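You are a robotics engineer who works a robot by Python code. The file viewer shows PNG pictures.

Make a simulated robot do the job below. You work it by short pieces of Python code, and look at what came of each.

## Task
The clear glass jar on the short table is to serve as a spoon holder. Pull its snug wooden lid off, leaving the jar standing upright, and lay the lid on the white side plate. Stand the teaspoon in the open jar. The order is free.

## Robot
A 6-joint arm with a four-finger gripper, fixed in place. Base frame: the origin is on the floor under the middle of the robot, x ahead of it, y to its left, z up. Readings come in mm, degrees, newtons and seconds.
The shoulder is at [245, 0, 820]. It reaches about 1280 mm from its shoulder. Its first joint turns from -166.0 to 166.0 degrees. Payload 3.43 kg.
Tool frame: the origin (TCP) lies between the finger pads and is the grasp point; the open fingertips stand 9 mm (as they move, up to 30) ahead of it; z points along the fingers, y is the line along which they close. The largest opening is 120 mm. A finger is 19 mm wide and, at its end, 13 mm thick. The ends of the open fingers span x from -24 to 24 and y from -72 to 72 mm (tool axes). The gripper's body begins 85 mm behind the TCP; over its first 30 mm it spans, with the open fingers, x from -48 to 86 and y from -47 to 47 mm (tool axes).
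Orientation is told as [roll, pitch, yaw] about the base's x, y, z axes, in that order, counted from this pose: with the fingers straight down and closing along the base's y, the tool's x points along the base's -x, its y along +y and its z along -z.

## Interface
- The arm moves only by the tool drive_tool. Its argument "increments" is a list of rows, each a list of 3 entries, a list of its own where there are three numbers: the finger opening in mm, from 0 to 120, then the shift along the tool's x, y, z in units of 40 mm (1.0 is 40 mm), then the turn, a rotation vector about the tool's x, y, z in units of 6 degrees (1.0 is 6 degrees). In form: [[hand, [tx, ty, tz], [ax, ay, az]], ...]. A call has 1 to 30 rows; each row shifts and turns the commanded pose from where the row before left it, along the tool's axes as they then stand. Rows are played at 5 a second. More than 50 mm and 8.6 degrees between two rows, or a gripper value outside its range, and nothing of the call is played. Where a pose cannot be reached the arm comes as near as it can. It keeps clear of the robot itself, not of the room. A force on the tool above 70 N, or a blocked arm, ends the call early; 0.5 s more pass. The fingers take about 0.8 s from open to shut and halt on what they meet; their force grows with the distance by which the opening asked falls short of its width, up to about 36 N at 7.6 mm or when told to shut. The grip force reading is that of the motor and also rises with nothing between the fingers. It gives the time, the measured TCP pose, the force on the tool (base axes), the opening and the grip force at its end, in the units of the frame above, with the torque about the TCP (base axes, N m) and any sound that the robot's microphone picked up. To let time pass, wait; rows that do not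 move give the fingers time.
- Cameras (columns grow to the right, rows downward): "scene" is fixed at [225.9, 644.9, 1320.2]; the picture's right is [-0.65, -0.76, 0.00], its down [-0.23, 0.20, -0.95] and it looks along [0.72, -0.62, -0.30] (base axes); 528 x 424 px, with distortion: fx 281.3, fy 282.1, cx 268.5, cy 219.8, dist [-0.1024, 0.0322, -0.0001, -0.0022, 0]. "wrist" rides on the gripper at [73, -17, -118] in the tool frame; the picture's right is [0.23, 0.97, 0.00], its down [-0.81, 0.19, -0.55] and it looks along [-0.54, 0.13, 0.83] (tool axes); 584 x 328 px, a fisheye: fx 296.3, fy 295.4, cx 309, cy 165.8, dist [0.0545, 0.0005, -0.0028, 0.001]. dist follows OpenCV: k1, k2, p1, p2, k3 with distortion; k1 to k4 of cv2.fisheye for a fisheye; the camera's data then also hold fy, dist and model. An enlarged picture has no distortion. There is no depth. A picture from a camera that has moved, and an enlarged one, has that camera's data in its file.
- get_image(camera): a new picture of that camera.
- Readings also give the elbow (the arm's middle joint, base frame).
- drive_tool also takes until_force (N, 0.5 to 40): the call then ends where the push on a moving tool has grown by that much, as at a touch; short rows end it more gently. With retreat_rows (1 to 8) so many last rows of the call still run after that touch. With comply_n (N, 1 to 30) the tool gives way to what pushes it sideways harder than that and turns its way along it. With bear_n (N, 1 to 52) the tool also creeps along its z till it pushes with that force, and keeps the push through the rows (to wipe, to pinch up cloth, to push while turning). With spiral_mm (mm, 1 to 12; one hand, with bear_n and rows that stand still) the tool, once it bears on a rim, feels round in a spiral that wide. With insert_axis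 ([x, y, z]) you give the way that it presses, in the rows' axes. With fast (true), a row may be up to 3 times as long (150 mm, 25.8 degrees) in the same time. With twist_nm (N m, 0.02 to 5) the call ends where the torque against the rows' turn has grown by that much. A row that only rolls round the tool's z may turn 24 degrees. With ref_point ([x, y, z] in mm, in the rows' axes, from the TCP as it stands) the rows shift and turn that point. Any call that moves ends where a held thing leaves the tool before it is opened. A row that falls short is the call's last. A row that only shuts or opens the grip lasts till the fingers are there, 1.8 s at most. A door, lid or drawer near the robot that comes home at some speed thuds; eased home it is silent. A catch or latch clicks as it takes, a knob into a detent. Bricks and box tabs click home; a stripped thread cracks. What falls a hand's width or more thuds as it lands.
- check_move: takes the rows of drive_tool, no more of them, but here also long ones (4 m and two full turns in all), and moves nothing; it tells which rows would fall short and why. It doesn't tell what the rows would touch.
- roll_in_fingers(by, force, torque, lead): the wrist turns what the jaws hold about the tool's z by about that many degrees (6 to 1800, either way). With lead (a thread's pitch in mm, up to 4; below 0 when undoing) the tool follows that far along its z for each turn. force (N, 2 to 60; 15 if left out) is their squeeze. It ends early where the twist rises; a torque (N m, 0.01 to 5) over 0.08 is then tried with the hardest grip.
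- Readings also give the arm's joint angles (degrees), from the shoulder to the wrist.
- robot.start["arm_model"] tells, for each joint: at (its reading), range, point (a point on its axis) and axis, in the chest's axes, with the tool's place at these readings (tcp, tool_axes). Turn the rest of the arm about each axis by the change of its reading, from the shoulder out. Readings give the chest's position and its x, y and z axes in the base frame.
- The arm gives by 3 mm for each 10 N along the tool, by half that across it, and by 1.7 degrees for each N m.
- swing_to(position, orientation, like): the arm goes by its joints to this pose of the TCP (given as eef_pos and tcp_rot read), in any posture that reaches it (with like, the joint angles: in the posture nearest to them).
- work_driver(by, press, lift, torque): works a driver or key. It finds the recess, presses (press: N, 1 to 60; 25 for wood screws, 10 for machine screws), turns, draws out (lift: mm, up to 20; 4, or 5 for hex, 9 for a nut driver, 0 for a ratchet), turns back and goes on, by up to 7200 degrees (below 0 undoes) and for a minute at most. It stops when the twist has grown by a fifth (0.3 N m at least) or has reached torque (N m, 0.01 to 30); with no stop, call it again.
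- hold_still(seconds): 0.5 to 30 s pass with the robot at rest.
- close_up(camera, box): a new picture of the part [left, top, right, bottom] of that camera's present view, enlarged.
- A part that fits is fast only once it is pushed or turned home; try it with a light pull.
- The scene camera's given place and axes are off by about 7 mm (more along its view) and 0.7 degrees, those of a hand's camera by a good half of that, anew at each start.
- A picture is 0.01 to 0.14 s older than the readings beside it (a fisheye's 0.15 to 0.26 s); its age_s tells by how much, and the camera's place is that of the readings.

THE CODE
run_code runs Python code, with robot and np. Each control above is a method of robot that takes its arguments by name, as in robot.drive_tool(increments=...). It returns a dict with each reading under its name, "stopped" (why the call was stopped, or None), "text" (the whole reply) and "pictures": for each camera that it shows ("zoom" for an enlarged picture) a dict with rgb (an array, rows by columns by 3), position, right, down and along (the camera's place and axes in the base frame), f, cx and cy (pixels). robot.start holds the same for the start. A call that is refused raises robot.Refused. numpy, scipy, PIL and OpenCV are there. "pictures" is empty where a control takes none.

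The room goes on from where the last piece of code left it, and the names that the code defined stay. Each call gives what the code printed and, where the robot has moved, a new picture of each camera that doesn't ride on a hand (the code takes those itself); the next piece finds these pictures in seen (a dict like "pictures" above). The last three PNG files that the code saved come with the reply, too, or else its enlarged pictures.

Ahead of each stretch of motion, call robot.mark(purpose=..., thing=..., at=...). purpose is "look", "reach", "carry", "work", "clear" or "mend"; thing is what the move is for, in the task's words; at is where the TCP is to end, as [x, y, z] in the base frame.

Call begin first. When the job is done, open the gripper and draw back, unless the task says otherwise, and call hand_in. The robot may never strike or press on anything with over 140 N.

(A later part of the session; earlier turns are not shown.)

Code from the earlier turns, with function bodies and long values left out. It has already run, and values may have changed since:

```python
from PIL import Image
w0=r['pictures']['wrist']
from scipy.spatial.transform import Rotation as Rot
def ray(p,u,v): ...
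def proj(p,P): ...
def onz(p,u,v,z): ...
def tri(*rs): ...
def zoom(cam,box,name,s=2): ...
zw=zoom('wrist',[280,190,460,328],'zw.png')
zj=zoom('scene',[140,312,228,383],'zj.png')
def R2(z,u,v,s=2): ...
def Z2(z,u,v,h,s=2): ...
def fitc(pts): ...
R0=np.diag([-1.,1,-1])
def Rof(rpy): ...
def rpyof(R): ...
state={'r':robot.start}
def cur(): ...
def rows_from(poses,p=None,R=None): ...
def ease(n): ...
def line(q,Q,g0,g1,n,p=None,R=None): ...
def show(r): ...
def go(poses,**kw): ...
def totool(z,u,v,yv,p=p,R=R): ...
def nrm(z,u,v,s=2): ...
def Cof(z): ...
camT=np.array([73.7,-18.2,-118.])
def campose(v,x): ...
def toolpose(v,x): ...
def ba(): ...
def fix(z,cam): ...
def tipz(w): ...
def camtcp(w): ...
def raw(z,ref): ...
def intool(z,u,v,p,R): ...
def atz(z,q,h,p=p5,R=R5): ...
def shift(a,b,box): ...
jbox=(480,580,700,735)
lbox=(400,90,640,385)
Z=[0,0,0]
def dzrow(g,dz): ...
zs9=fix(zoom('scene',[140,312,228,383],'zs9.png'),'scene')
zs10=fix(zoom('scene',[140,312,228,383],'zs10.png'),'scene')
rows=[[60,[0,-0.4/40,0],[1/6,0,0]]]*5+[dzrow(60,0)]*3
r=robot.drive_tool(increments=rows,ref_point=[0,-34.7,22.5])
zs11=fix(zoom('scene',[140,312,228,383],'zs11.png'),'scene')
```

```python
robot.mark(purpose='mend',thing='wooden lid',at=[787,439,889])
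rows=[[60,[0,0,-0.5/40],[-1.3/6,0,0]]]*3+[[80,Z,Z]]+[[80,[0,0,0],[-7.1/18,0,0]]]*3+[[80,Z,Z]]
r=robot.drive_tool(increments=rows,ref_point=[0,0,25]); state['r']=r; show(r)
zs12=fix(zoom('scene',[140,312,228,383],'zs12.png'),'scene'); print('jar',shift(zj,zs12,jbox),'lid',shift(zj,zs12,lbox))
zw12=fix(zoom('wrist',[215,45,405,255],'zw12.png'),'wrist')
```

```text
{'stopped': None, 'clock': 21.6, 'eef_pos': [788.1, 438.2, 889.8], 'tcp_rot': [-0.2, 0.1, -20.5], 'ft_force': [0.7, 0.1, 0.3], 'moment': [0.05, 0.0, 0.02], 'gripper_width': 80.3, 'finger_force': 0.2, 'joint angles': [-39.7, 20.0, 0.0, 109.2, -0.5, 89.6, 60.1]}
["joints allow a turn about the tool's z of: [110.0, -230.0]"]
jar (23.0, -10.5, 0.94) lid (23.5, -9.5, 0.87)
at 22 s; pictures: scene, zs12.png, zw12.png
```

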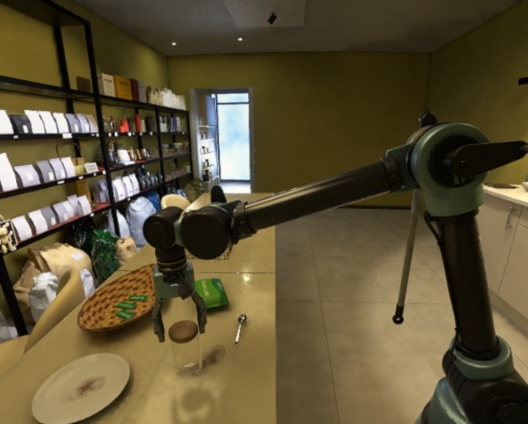

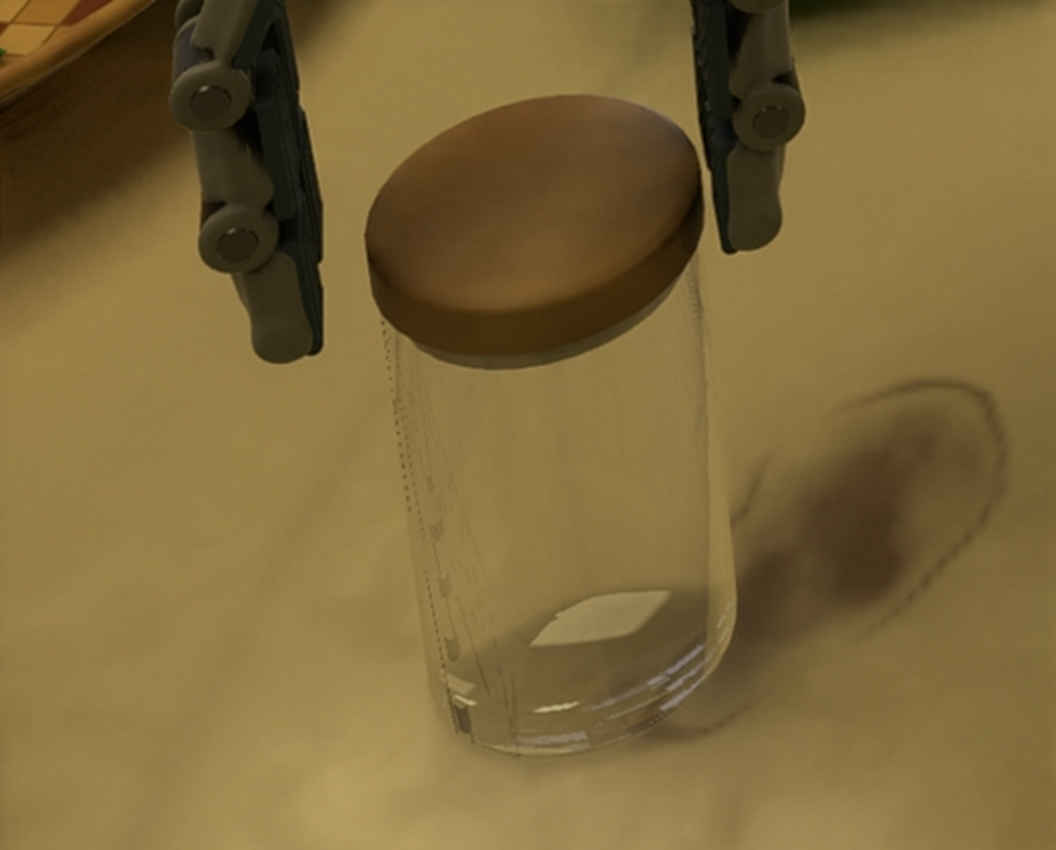

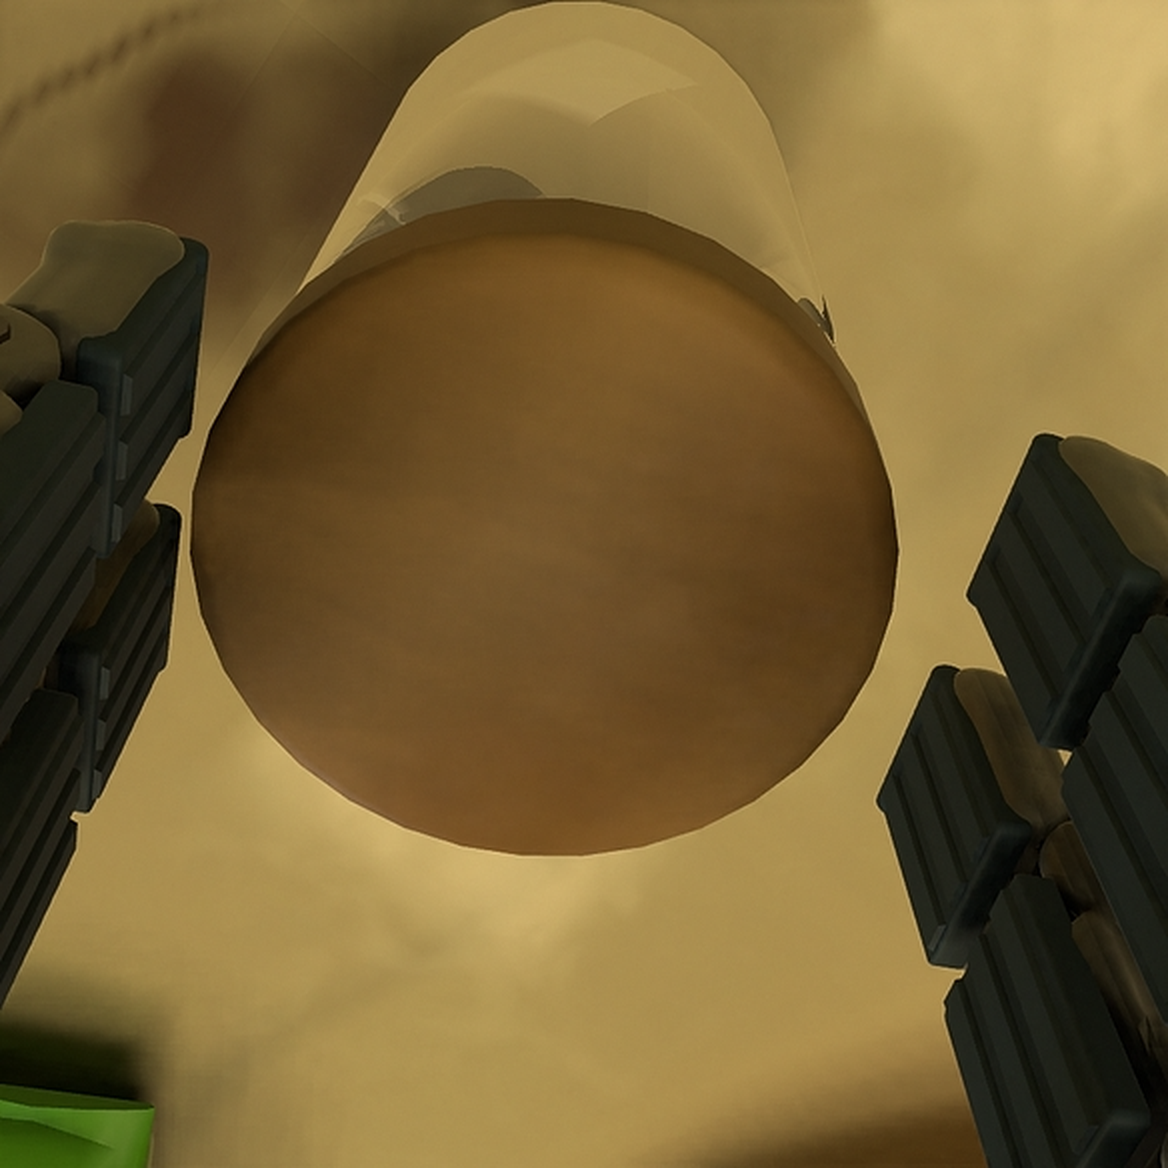

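```python
w12=robot.get_image(camera='wrist')['pictures']['wrist']; p12,R12=camtcp(w12); print(p12,rpyof(R12))
lt=[(190,552),(200,613),(260,720),(310,772),(365,810),(497,852),(570,856),(640,848),(765,793),(850,705),(893,610),(898,550),(890,490)]
c=fitc([Z2(zw12,*q,868) for q in lt]); print(c)
ct=R12.T@(np.r_[c[0][:2],868]-p12); print(ct)
robot.mark(purpose='work',thing='wooden lid',at=[c[0][0],c[0][1],887])
rows=[[78,[ct[0]/80,ct[1]/80,0],Z]]*2+[[60,Z,Z]]*2+[dzrow(60,-2.2)]*2+[[60,Z,[0,0,-4/6]]]*4+[[60,Z,Z]]*2
r=robot.drive_tool(increments=rows); state['r']=r; show(r)
zs13=fix(zoom('scene',[140,312,228,383],'zs13.png'),'scene'); print('jar',shift(zj,zs13,jbox),'lid',shift(zj,zs13,lbox))
zw13=fix(zoom('wrist',[215,45,405,255],'zw13.png'),'wrist')
```

```text
[789.26 438.62 889.09] [ -0.24   0.1  -20.36]
(array([790.7, 434.8,  35.5]), np.float64(0.4))
[-2.72 -2.99 21.1 ]
{'stopped': None, 'clock': 24.4, 'eef_pos': [788.3, 434.7, 888.3], 'tcp_rot': [0.1, 0.5, -4.5], 'ft_force': [-0.7, 0.0, 15.1], 'moment': [-0.02, 0.03, -0.06], 'gripper_width': 69.3, 'finger_force': 30.0, 'joint angles': [-39.3, 19.9, 0.0, 109.3, -0.2, 89.7, 43.8]}
['mean force: [-1.58, 0.14, 14.22]', "joints allow a turn about the tool's z of: [130.0, -210.0]"]
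jar (26.5, -14.5, 0.93) lid (24.0, -13.0, 0.77)
at 24 s; pictures: scene, zs13.png, zw13.png
```

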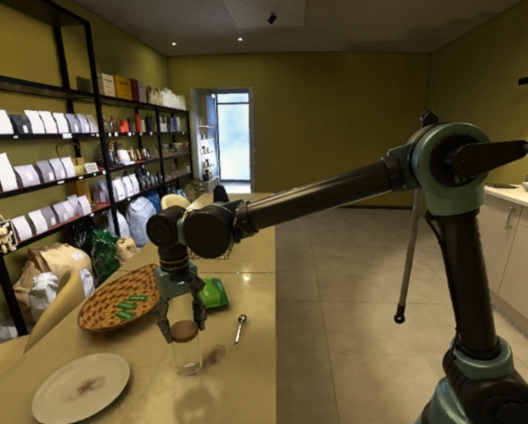

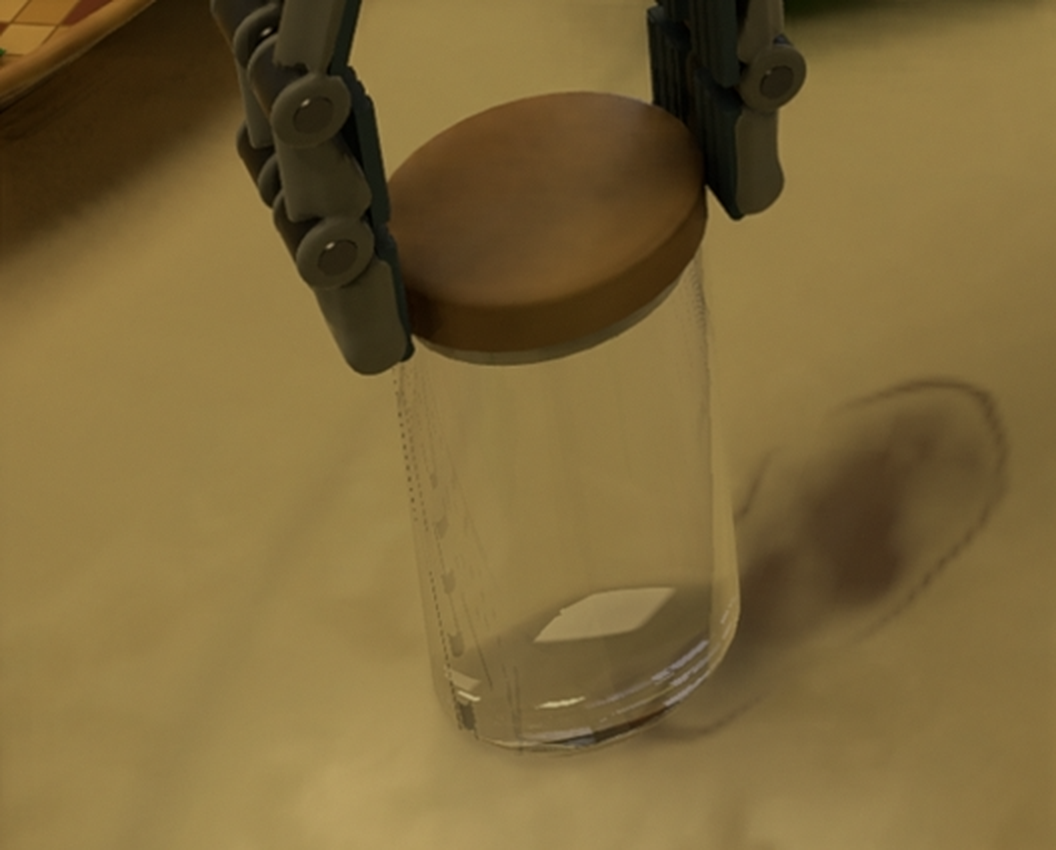

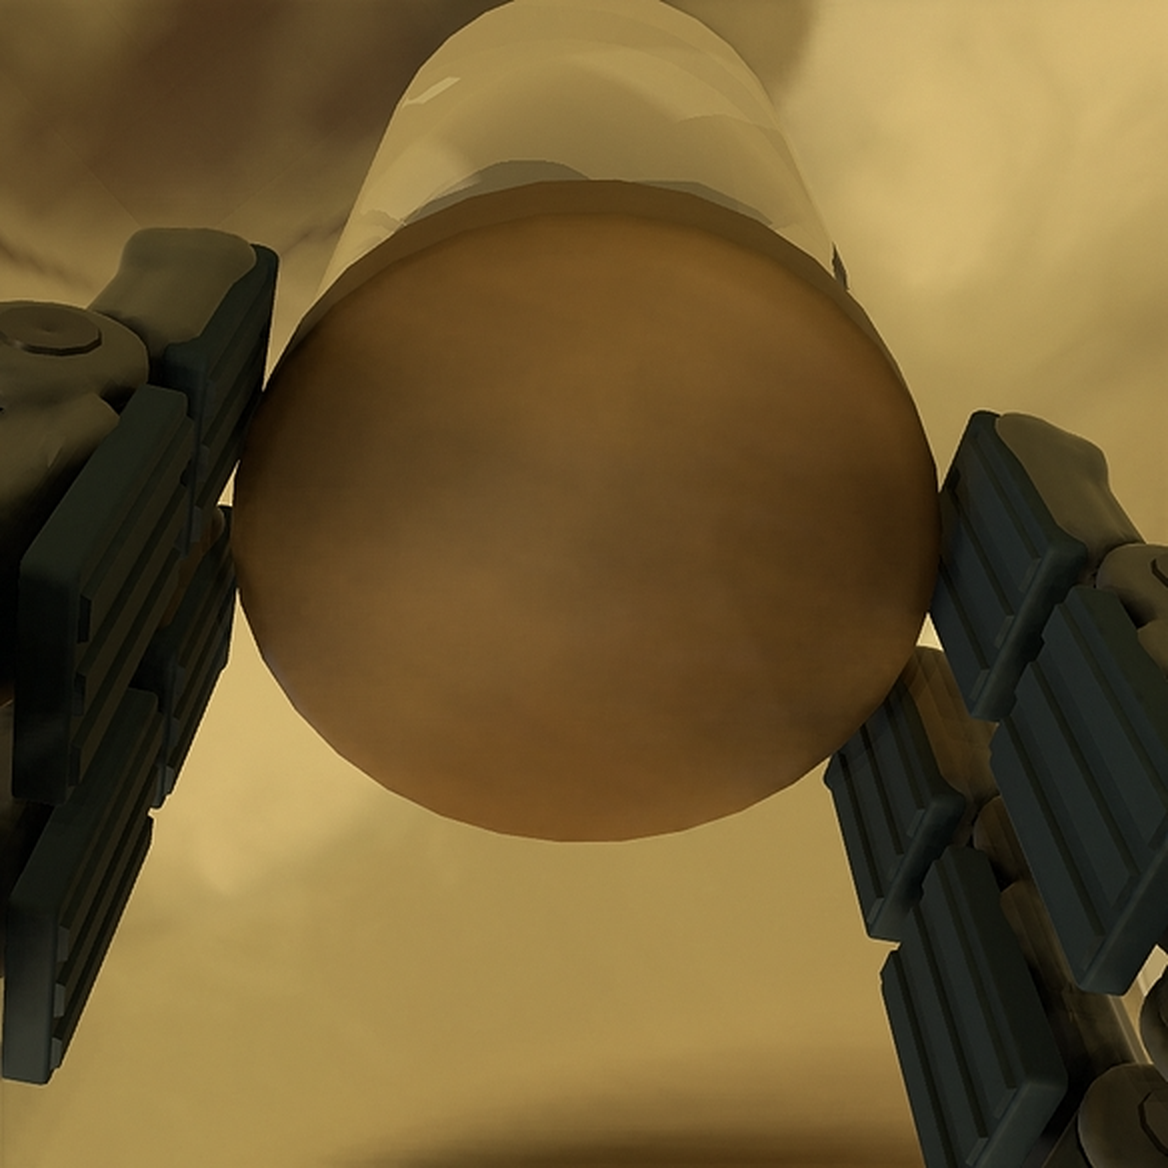

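```python
rr=robot.get_image(camera='wrist'); print(rr.keys()); print(rr['text'])
M=[];F=[]
for i in range(12):
    rr=robot.get_image(camera='wrist')
    if 'moment' in rr: M.append(rr['moment']);F.append(rr['ft_force'])
if M: print(np.mean(M,0),np.std(M,0),np.mean(F,0),np.std(F,0))
def crop(z,box,s=4):
    a=Image.fromarray(z['rgb']).crop([b//2 for b in box]); return np.array(a.resize((a.width*s,a.height*s),Image.LANCZOS)).astype(float)
A=np.hstack([crop(zs12,(400,380,760,780)),crop(zs13,(402,376,762,776))])
Image.fromarray(np.clip((A-A.mean((0,1)))*3+128,0,255).astype(np.uint8)).save('cmp.png')
A=np.vstack([crop(zw12,(300,0,860,260)),crop(zw13,(300,0,860,260))])
Image.fromarray(np.clip((A-A.mean((0,1)))*2+128,0,255).astype(np.uint8)).save('cmp2.png')
```

```text
dict_keys(['stopped', 'text', 'taken', 'pictures'])
taken
at 24 s; pictures: cmp.png, cmp2.png
```

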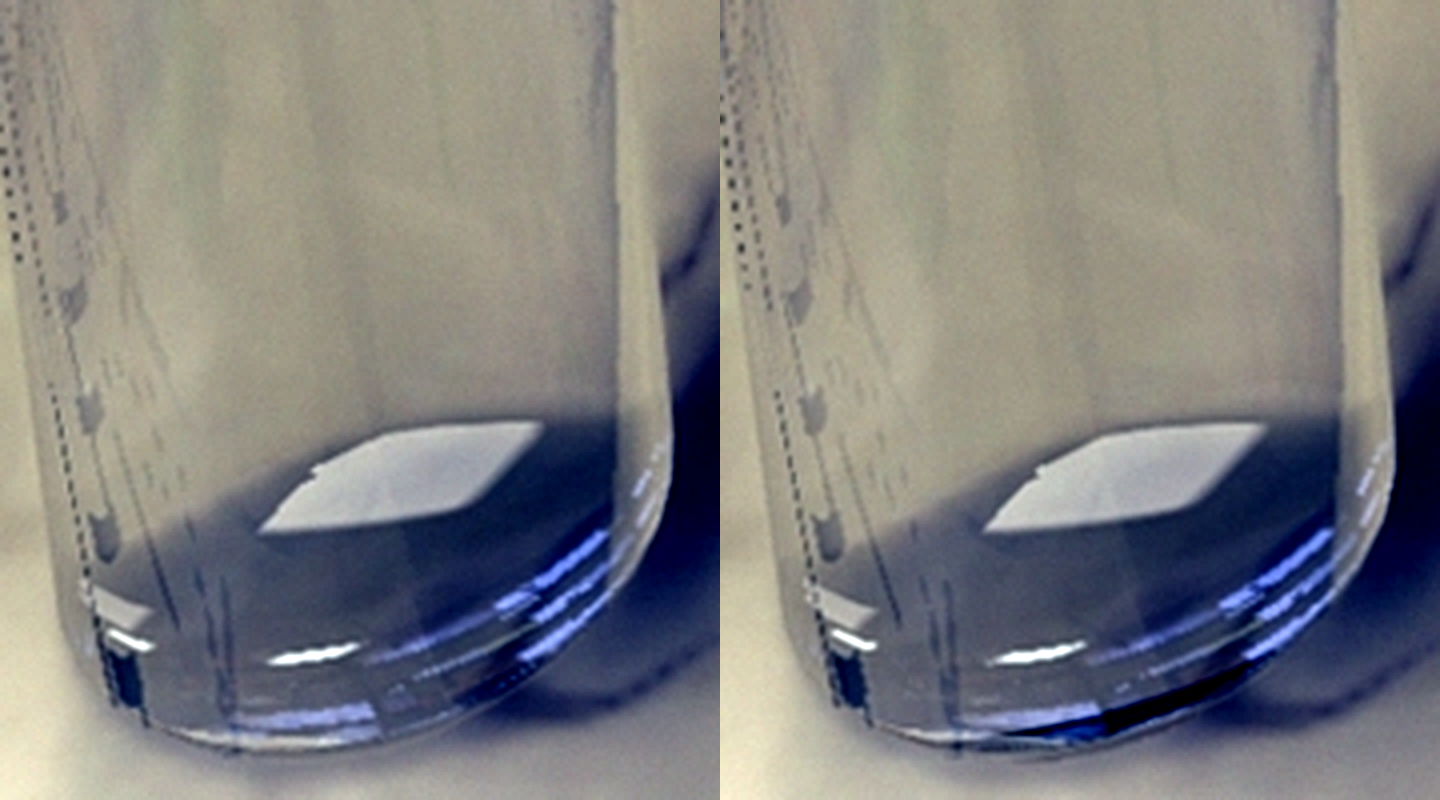

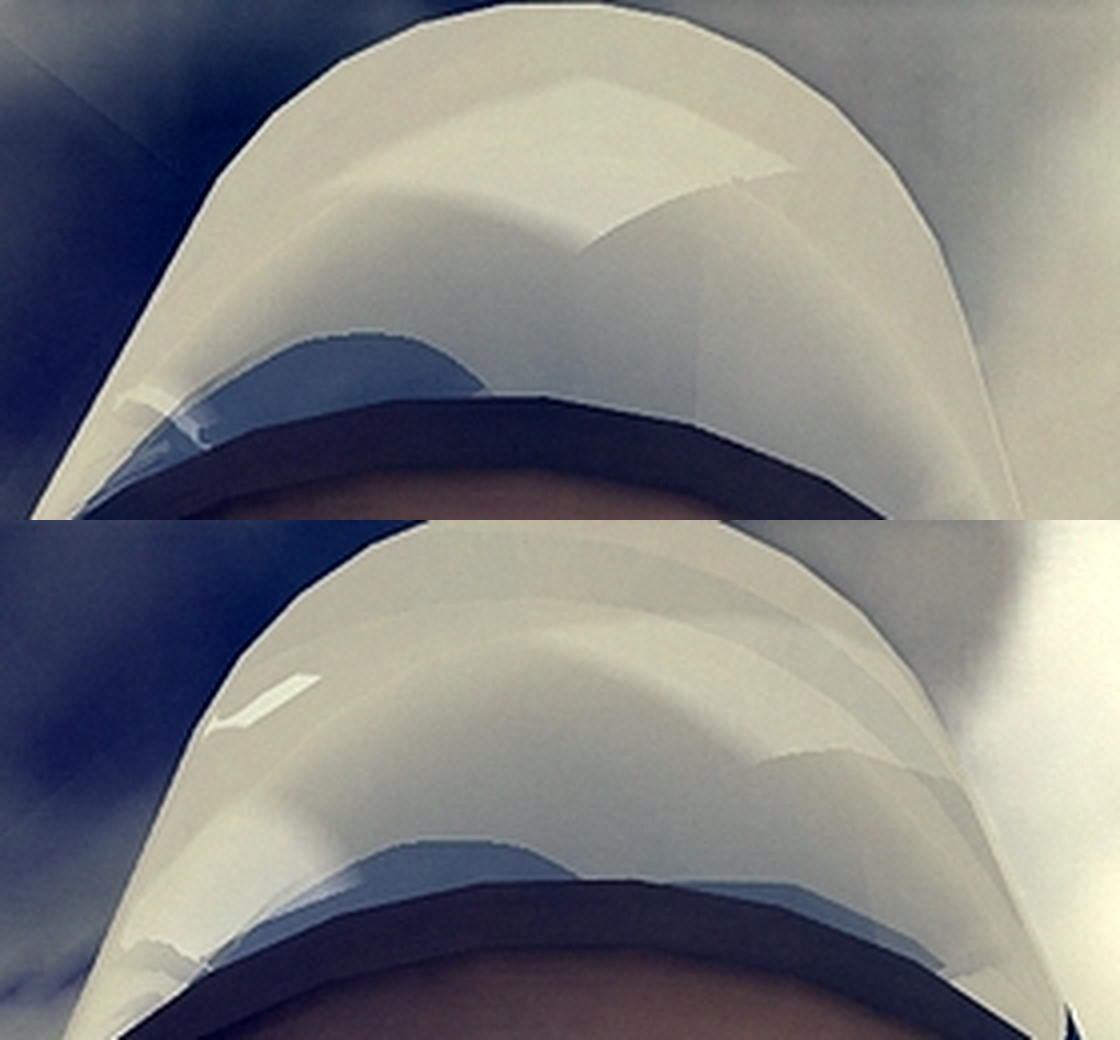

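```python
robot.mark(purpose='work',thing='wooden lid',at=[788,435,894])
rows=[[60,[0,0,-1.3/40],[0,0,4/6]]]*7+[[60,Z,Z]]*3
r=robot.drive_tool(increments=rows); state['r']=r; show(r)
zs14=fix(zoom('scene',[140,312,228,383],'zs14.png'),'scene'); print('jar',shift(zj,zs14,jbox),'lid',shift(zj,zs14,lbox))
```

```text
{'stopped': None, 'clock': 26.5, 'eef_pos': [788.4, 435.7, 892.2], 'tcp_rot': [-0.2, 0.3, -31.9], 'ft_force': [-0.3, 0.4, -3.1], 'moment': [-0.01, 0.02, 0.07], 'gripper_width': 69.3, 'finger_force': 29.4, 'joint angles': [-39.4, 19.6, 0.0, 108.9, -0.3, 89.7, 71.3]}
['mean force: [0.13, 0.29, -2.78]', "joints allow a turn about the tool's z of: [100.0, -240.0]"]
jar (21.0, -22.5, 0.9) lid (20.5, -24.0, 0.86)
at 27 s; pictures: scene, zs14.png
```

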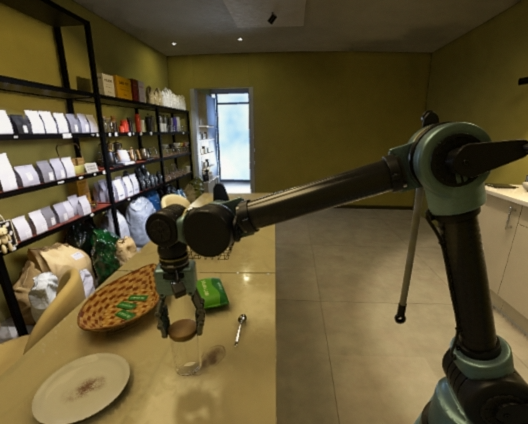

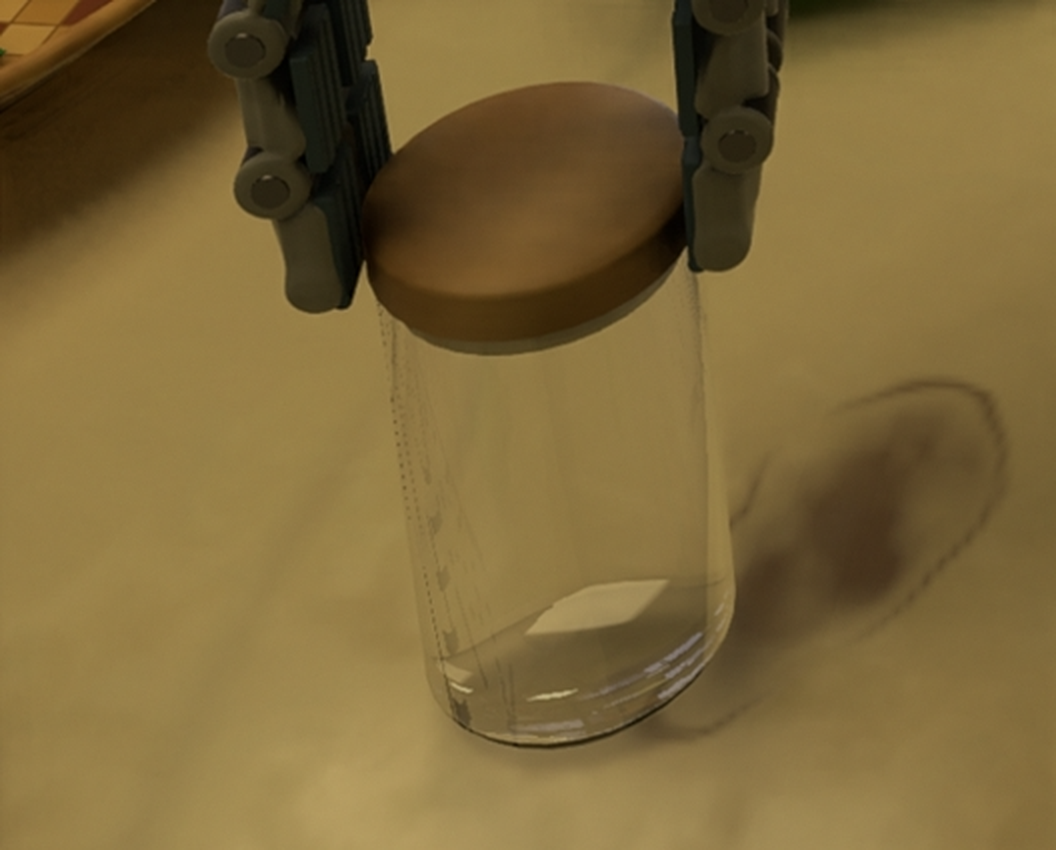

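```python
rows=[dzrow(60,-4.4),dzrow(60,-4.4),dzrow(60,0),dzrow(60,0),dzrow(60,149),dzrow(60,0),dzrow(60,0)]
print(robot.check_move(increments=rows)['text'])
robot.mark(purpose='work',thing='wooden lid',at=[788,435,1033])
r=robot.drive_tool(increments=rows,fast=True); state['r']=r; show(r)
zs15=fix(zoom('scene',[120,255,250,385],'zs15.png'),'scene')
```

```text
every row is in reach
{'stopped': None, 'clock': 28.3, 'eef_pos': [791.9, 436.9, 1031.9], 'tcp_rot': [-0.2, 0.3, -31.9], 'ft_force': [0.1, 0.1, -2.8], 'moment': [0.0, 0.02, 0.03], 'gripper_width': 69.3, 'finger_force': 30.0, 'joint angles': [-39.4, 17.1, 0.0, 91.3, -0.3, 89.7, 71.3]}
['mean force: [0.34, 0.27, 0.05]', "joints allow a turn about the tool's z of: [100.0, -240.0]"]
at 28 s; pictures: scene, zs15.png
```

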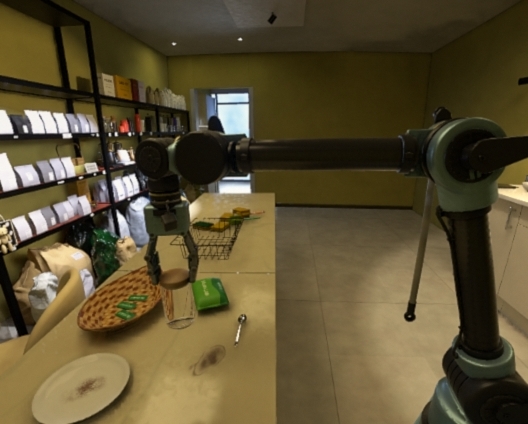

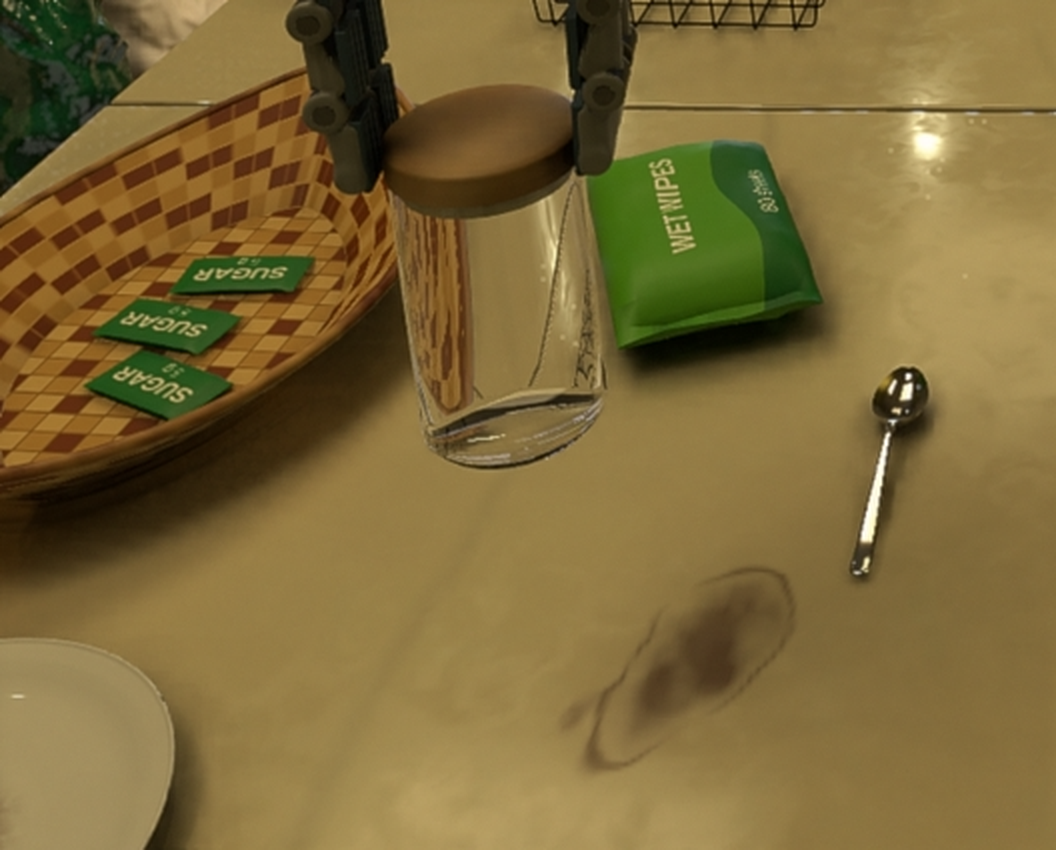

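```python
zs16=fix(zoom('scene',[152,262,208,307],'zs16.png'),'scene')
zs17=fix(zoom('scene',[135,262,223,333],'zs17.png'),'scene')
zw16=fix(zoom('wrist',[215,35,405,255],'zw16.png'),'wrist')
```

```text
at 28 s; pictures: zs16.png, zs17.png, zw16.png
```

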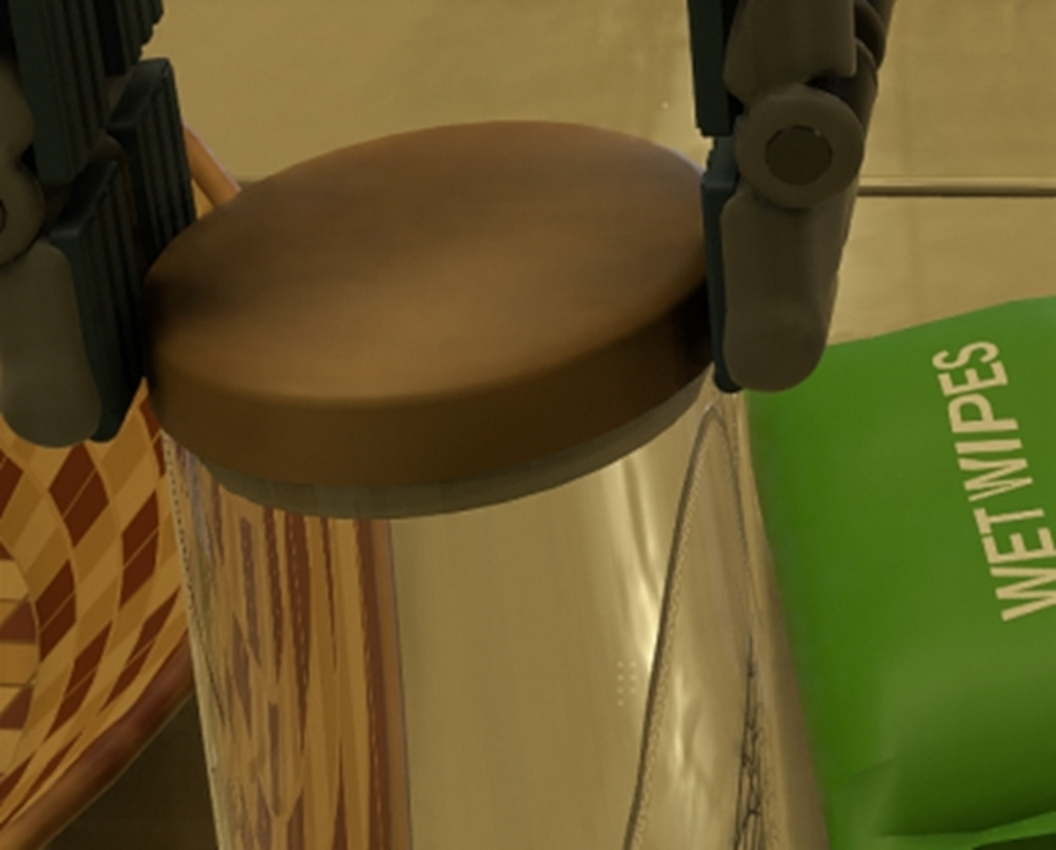

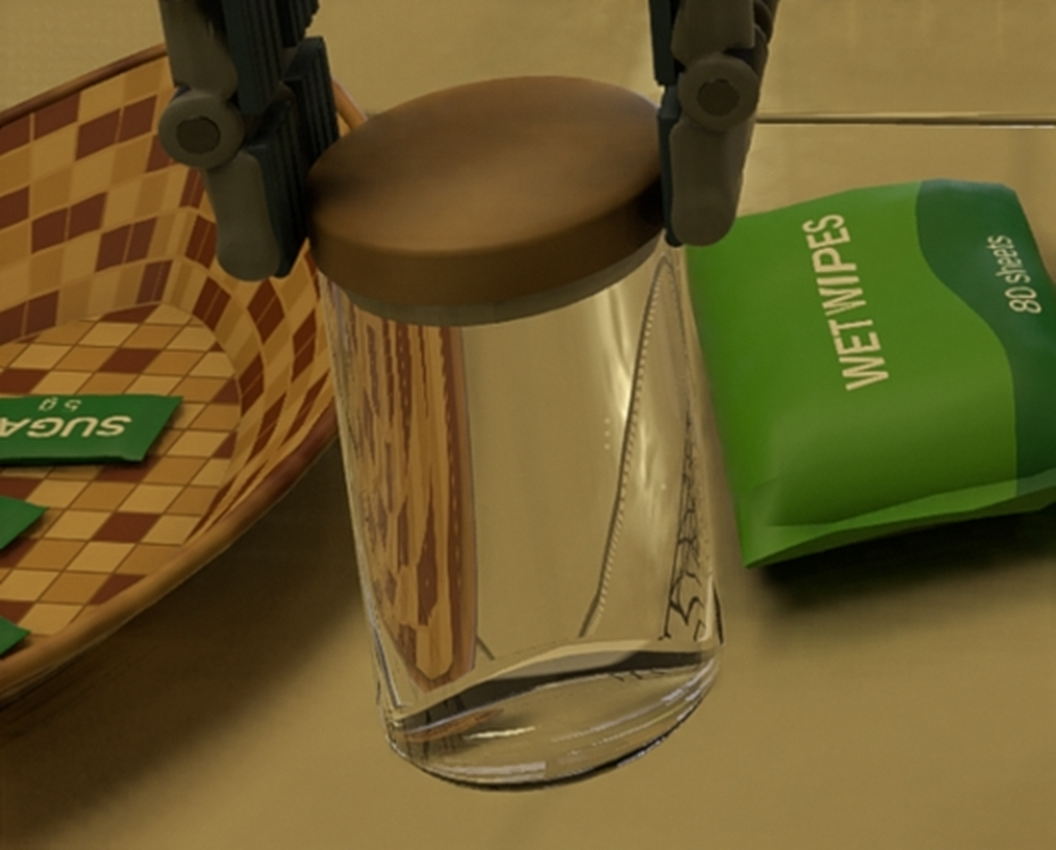

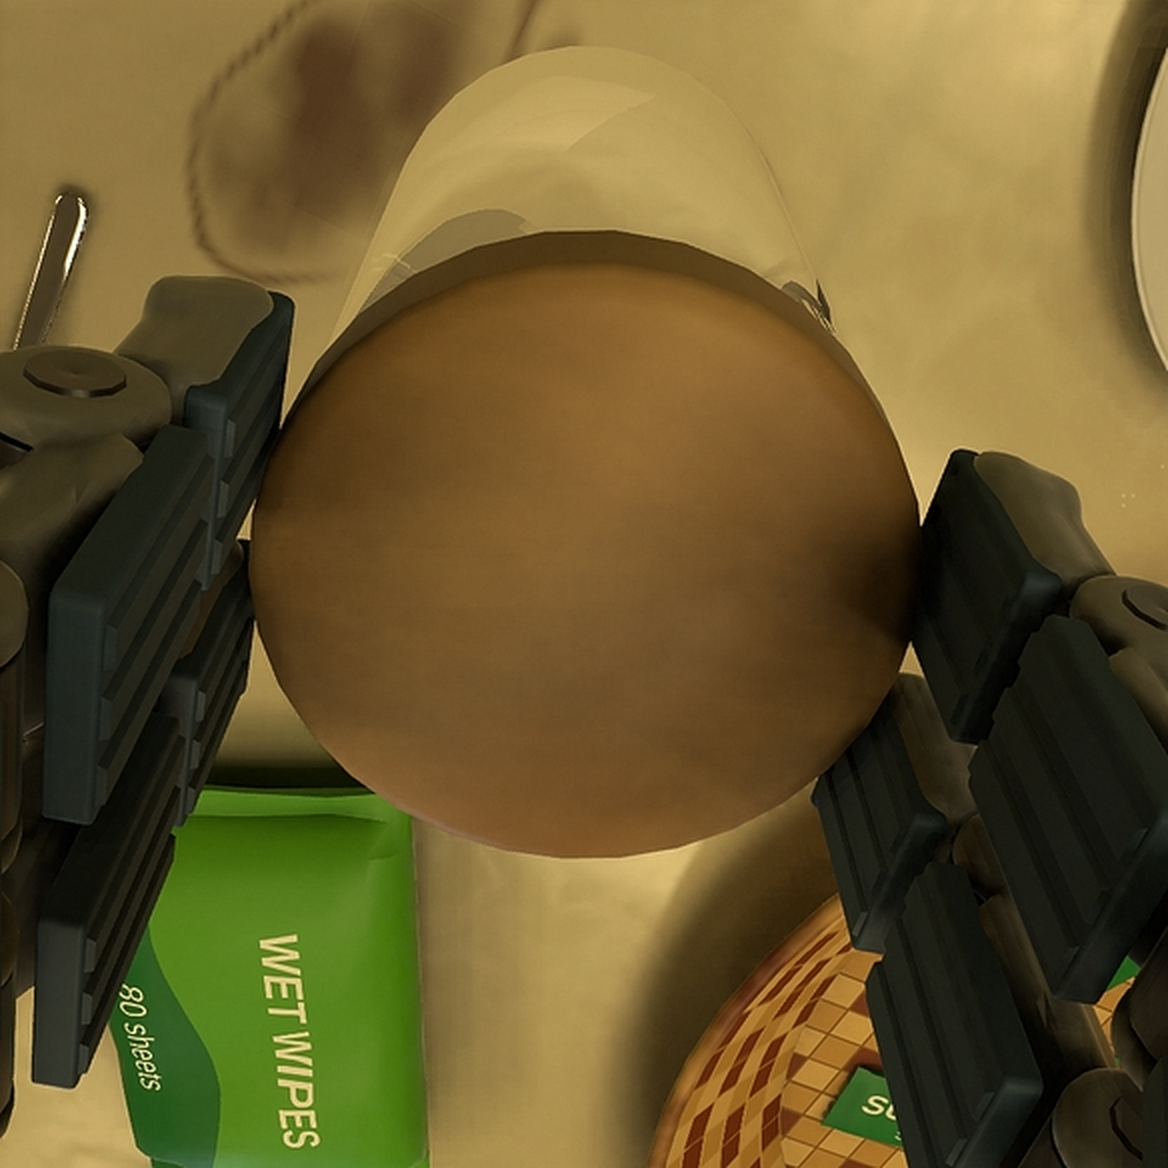

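```python
ze=fix(zoom('scene',[231,330,319,401],'ze.png'),'scene')
zwf=fix(zw,'wrist'); w0f=fix(w0,'wrist')
a=Image.fromarray(zw['rgb']).crop((0,0,420,240)); a=np.array(a.resize((1260,720),Image.LANCZOS)).astype(float)
Image.fromarray(np.clip((a-40)*2,0,255).astype(np.uint8)).save('edge0.png')
a=np.array(Image.fromarray(w0['rgb']).resize((1460,820),Image.LANCZOS)).astype(float)
Image.fromarray(np.clip(a*1.6,0,255).astype(np.uint8)).save('edge1.png')
```

```text
at 28 s; pictures: ze.png, edge0.png, edge1.png
```

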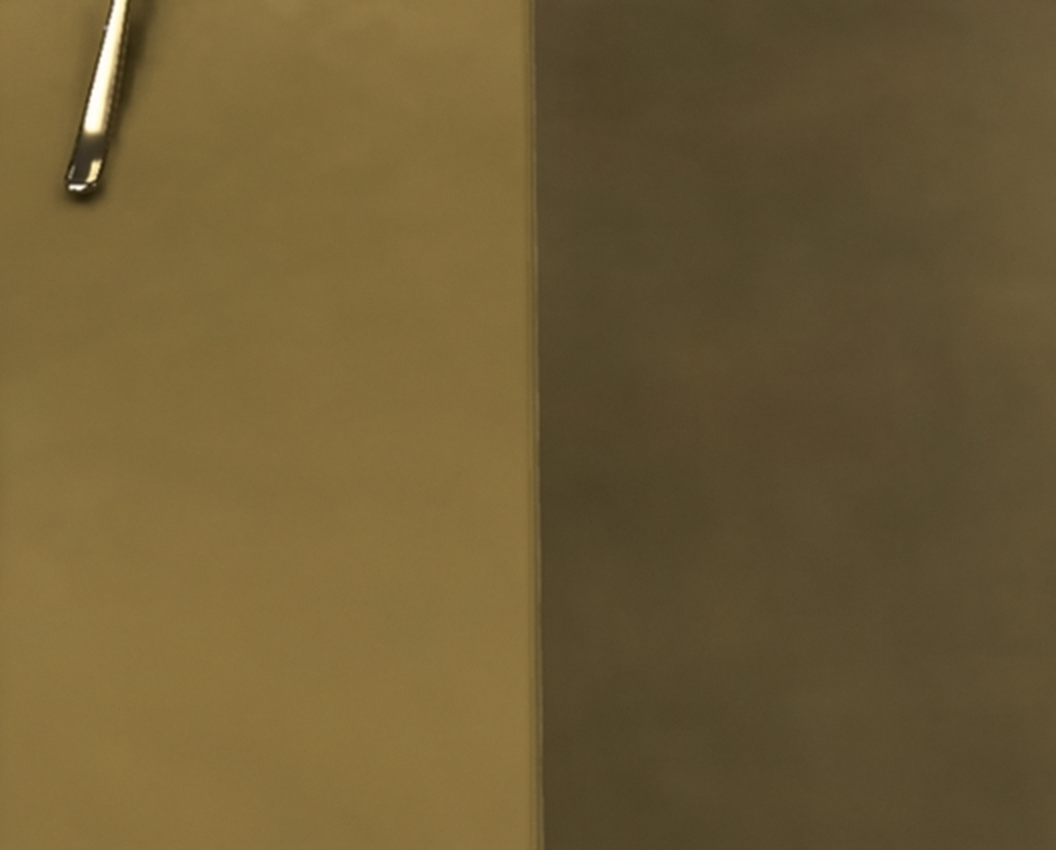

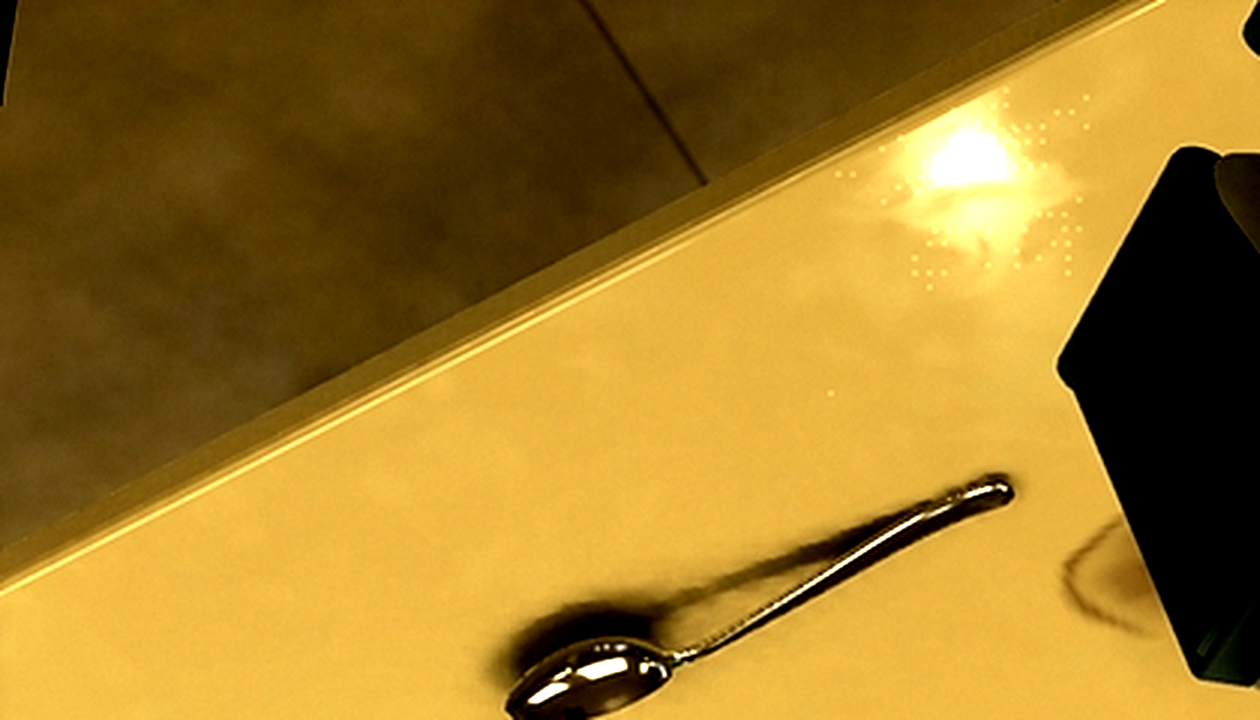

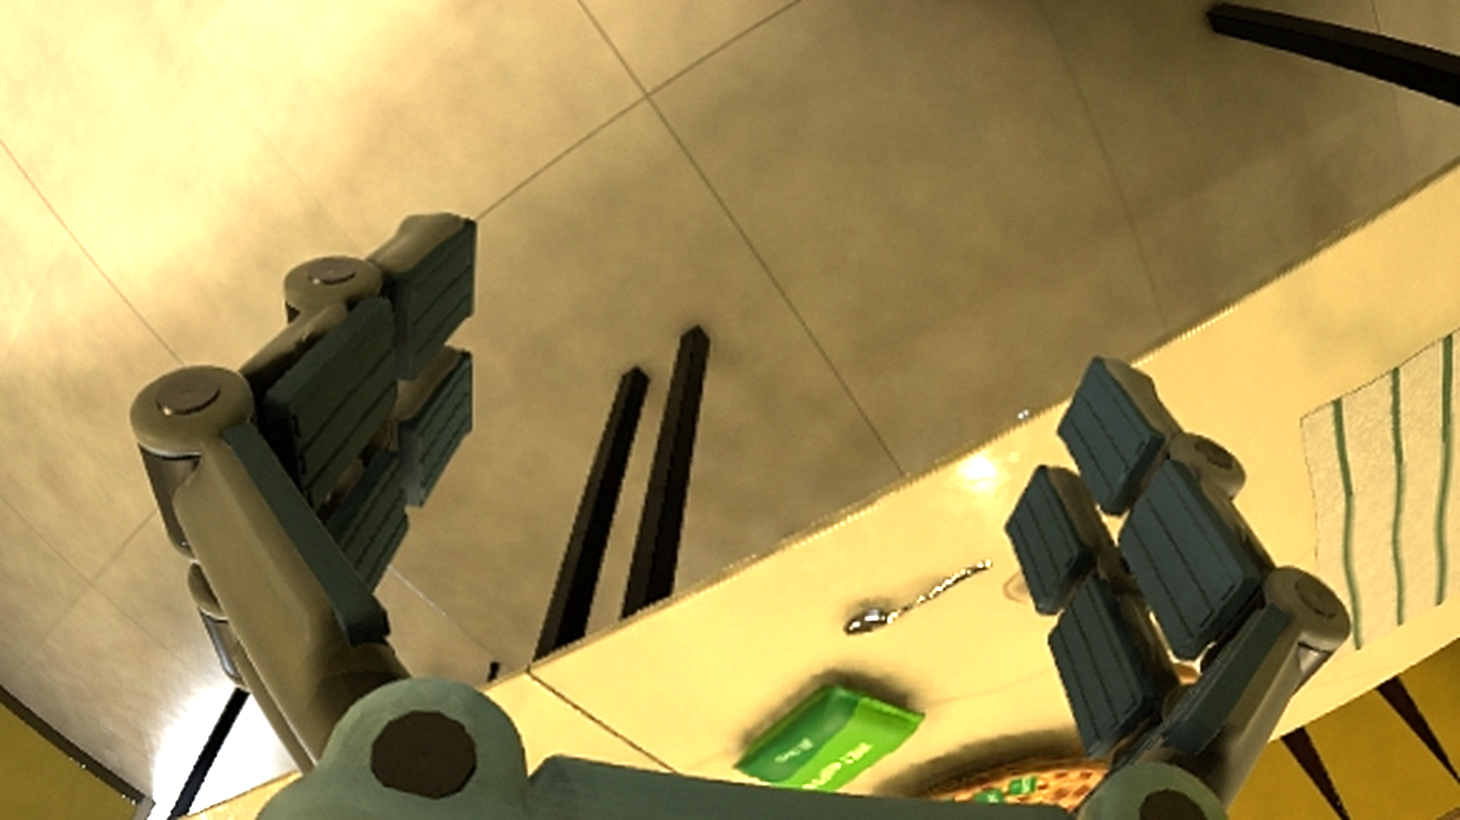

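```python
E=np.array([Z2(ze,*q,748) for q in [(535,5),(539,425),(544,845)]]); print(E)
Ew=np.array([Z2(zwf,*q,750,s=3) for q in [(0,592),(600,280),(1155,3)]]); print(Ew)
e=E[0]-E[2]; e/=np.linalg.norm(e); nrm_t=np.array([-e[1],e[0],0]); print('edge dir',np.degrees(np.arctan2(e[1],e[0])),'normal',nrm_t, E@nrm_t, Ew@nrm_t)
for d0 in (E[1]@nrm_t,):
  for q in [(0,592),(600,280),(0,547),(330,380),(706,184)]:
    o,d=R2(zwf,*q,s=3); P=o+d*(d0-o@nrm_t)/(d@nrm_t); print(q,P)
def side(az,down=0,lean=0):
    z=np.array([np.cos(np.radians(az)),np.sin(np.radians(az)),0]); x=np.array([0,0,1.]); y=np.cross(z,x)
    R=np.stack([x,y,z],1)
    return R@Rot.from_euler('y',-down,degrees=True).as_matrix()
print(side(100,20)[:,2],rpyof(side(100)))
p,R=cur()
for P,Q in [([787,440,830],side(100)),([617,239,705],side(120))]:
    ps=line(P,Q,100,100,20)
    print(robot.check_move(increments=rows_from(ps))['text'])
```

```text
[[749.81 165.62 748.  ]
 [643.95 258.75 748.  ]
 [567.1  326.09 748.  ]]
[[862.85  66.4  750.  ]
 [730.14 181.76 750.  ]
 [630.41 272.06 750.  ]]
edge dir -41.29248945583021 normal [0.66 0.75 0.  ] [619.24 619.36 619.24] [619.29 618.38 620.42]
(0, 592) [862.94  66.41 749.91]
(600, 280) [731.11 182.2  748.79]
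(0, 547) [864.41  65.13 733.76]
(330, 380) [787.11 133.01 735.55]
(706, 184) [708.62 201.95 735.51]
solution.py:74: UserWarning: Gimbal lock detected. Setting third angle to zero since it is not possible to uniquely determine all angles.
[-0.16  0.93 -0.34] [80. 90.  0.]
every row is in reach
would fall short: row 18, 19, 20 (row 18: joint 3, 5 at its end (1 is at the shoulder); short by 15.0 mm and 3.0 degrees; no clear posture reaches the last pose from here; it does with the tool turned by [-26.0, -15.0, 0.0] degrees about the base axes)
at 28 s; pictures: scene
```

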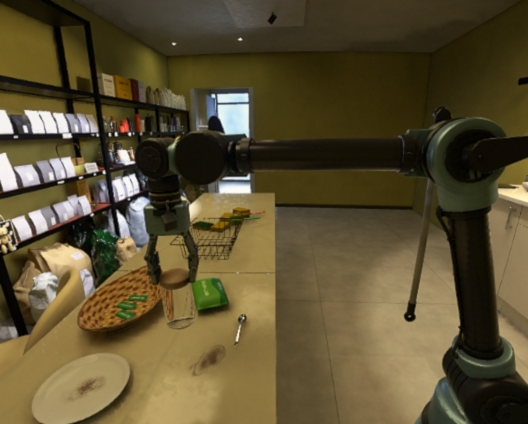

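```python
n_t=np.array([0.66,0.7513,0]); e_t=np.array([-0.7513,0.66,0]); D0=619.3; foot=np.array([245,0,0])+n_t*(D0-245*0.66)
def ns(P): P=np.array(P,float); return np.array([P@n_t-D0,(P-foot)@e_t,P[2]]).round(1)
for nme,q in (('leg short',(278,132)),('leg long',(255,149)),('leg far',(486,7))): print(nme,ns(onz(w0f,*q,0)))
print('seam',ns(onz(w0f,212,269,750)),'edge end of view',ns(onz(w0f,583,64,750)),'towel',ns(onz(w0f,520,167,750)))
print('jar',ns([787.4,440.4,750]))
am=robot.start['arm_model']; CP=np.array(robot.start['chest position']); CA=np.array(robot.start['chest axes']).T
PT=[CP+CA@np.array(q) for q in am['point']]; print(np.round(PT)); print(CP+CA@np.array(am['tcp']))
def ik(P,R):
    W=np.array(P)-243*R[:,2]; az=np.arctan2(W[1],W[0]-246); r=np.hypot(W[0]-246,W[1])-100; h=W[2]-819
    d=np.hypot(r,h); a=np.arccos((498**2+d*d-442**2)/(2*498*d)); el=np.arctan2(h,r)+a
    ex,ez=498*np.cos(el),498*np.sin(el); j2=90-np.degrees(el); j4=90-np.degrees(np.arctan2(h-ez,r-ex))
    Rr=Rot.from_euler('z',-az).as_matrix()@R; z=Rr[:,2]; j6=np.degrees(np.arccos(z[0])); j5=np.degrees(np.arctan2(z[1],-z[2]))
    B=Rot.from_euler('x',j5,degrees=True).as_matrix()@Rot.from_euler('y',j6-90,degrees=True).as_matrix()@R0
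    M=B.T@Rr; j7=np.degrees(np.arctan2(M[1,0],M[0,0]))
    return np.array([-np.degrees(az),j2,j4,j5,j6,j7]).round()
print(ik(*cur()),state['r']['joint angles'])
for s,az,dn in [(720,120.7,0),(-800,-23.3,0),(-140,120.7,25),(-140,116,20),(560,120.7,22),(620,120.7,15)]:
    P=foot+s*e_t-36*n_t+[0,0,700]; print(s,az,dn,P.round(),ik(P,side(az,dn)))
for az in (-10,100): print(az,ik([787,440,830],side(az)))
```

```text
leg short [  62.4 -557.6    0. ]
leg long [  68.6 -700.2    0. ]
leg far [ 74.4 485.7   0. ]
seam [  -2.4 -630.9  750. ] edge end of view [ -6.3 277.1 750. ] towel [135.5  87.  750. ]
jar [ 231.3 -116.8  750. ]
[[ 246.    0.  659.]
 [ 246.    0.  819.]
 [ 152.  -20.  934.]
 [ -67.  -67. 1201.]
 [ 351.   22. 1312.]
 [ 449.   43. 1312.]
 [ 450.   43. 1247.]]
[ 451.65   43.3  1068.85]
[-39.  19.  92.   0.  90.  70.] [-39.4, 17.1, 0.0, 91.3, -0.3, 89.7, 71.3]
720 120.7 0 [-18. 792. 700.] [-103.   52.  166.   90.   17.   90.]
-800 -23.3 0 [1124. -211.  700.] [ 10.  54. 159. -90.  13. -90.]
-140 120.7 25 [628. 224. 700.] [ -4.  34. 165.  62. 114.  78.]
-140 116 20 [628. 224. 700.] [ -2.  37. 169.  68. 112.  81.]
560 120.7 22 [103. 686. 700.] [-93.  36. 167.  49.  35. 126.]
620 120.7 15 [ 57. 726. 700.] [-97.  41. 167.  56.  27. 121.]
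-10 [-58.  34. 155. -90.  68. -90.]
100 [-19.  37. 151.  90.  81.  90.]
at 28 s; pictures: none, as the robot has not moved
```

```python
zr=fix(zoom('scene',[110,110,270,290],'zr.png'),'scene')
print(zr['rgb'].shape,zr['f'])
p,R=cur()
W=p-243*R[:,2]; rad=np.array([W[0]-246,W[1],0]); rad/=np.linalg.norm(rad); ax=np.cross([0,0,1],rad)
for nme,P in (('W',W),('W+50ax',W+50*ax),('W-50ax',W-50*ax),('W+50z',W+[0,0,50]),('j5',W-100*rad),('j5+50z',W-100*rad+[0,0,50]),('j5+50ax',W-100*rad+50*ax),('palm',p-85*R[:,2]),('cam',p+R@camT)): print(nme,(proj(zr,P)[0]*2).round())
zq=fix(zoom('scene',[215,225,303,296],'zq.png'),'scene')
for s in (-631,-700,-760,-850): print(s,(proj(zq,foot+s*e_t+[0,0,750])[0]*2).round())
```

```text
(425, 528, 3) 640.4
W [405. 229.]
W+50ax [335. 239.]
W-50ax [465. 220.]
W+50z [392. 106.]
j5 [625. 233.]
j5+50z [618. 106.]
j5+50ax [573. 245.]
palm [445. 577.]
cam [449. 558.]
-631 [726. 572.]
-700 [725. 483.]
-760 [725. 413.]
-850 [724. 319.]
at 28 s; pictures: zr.png, zq.png
```

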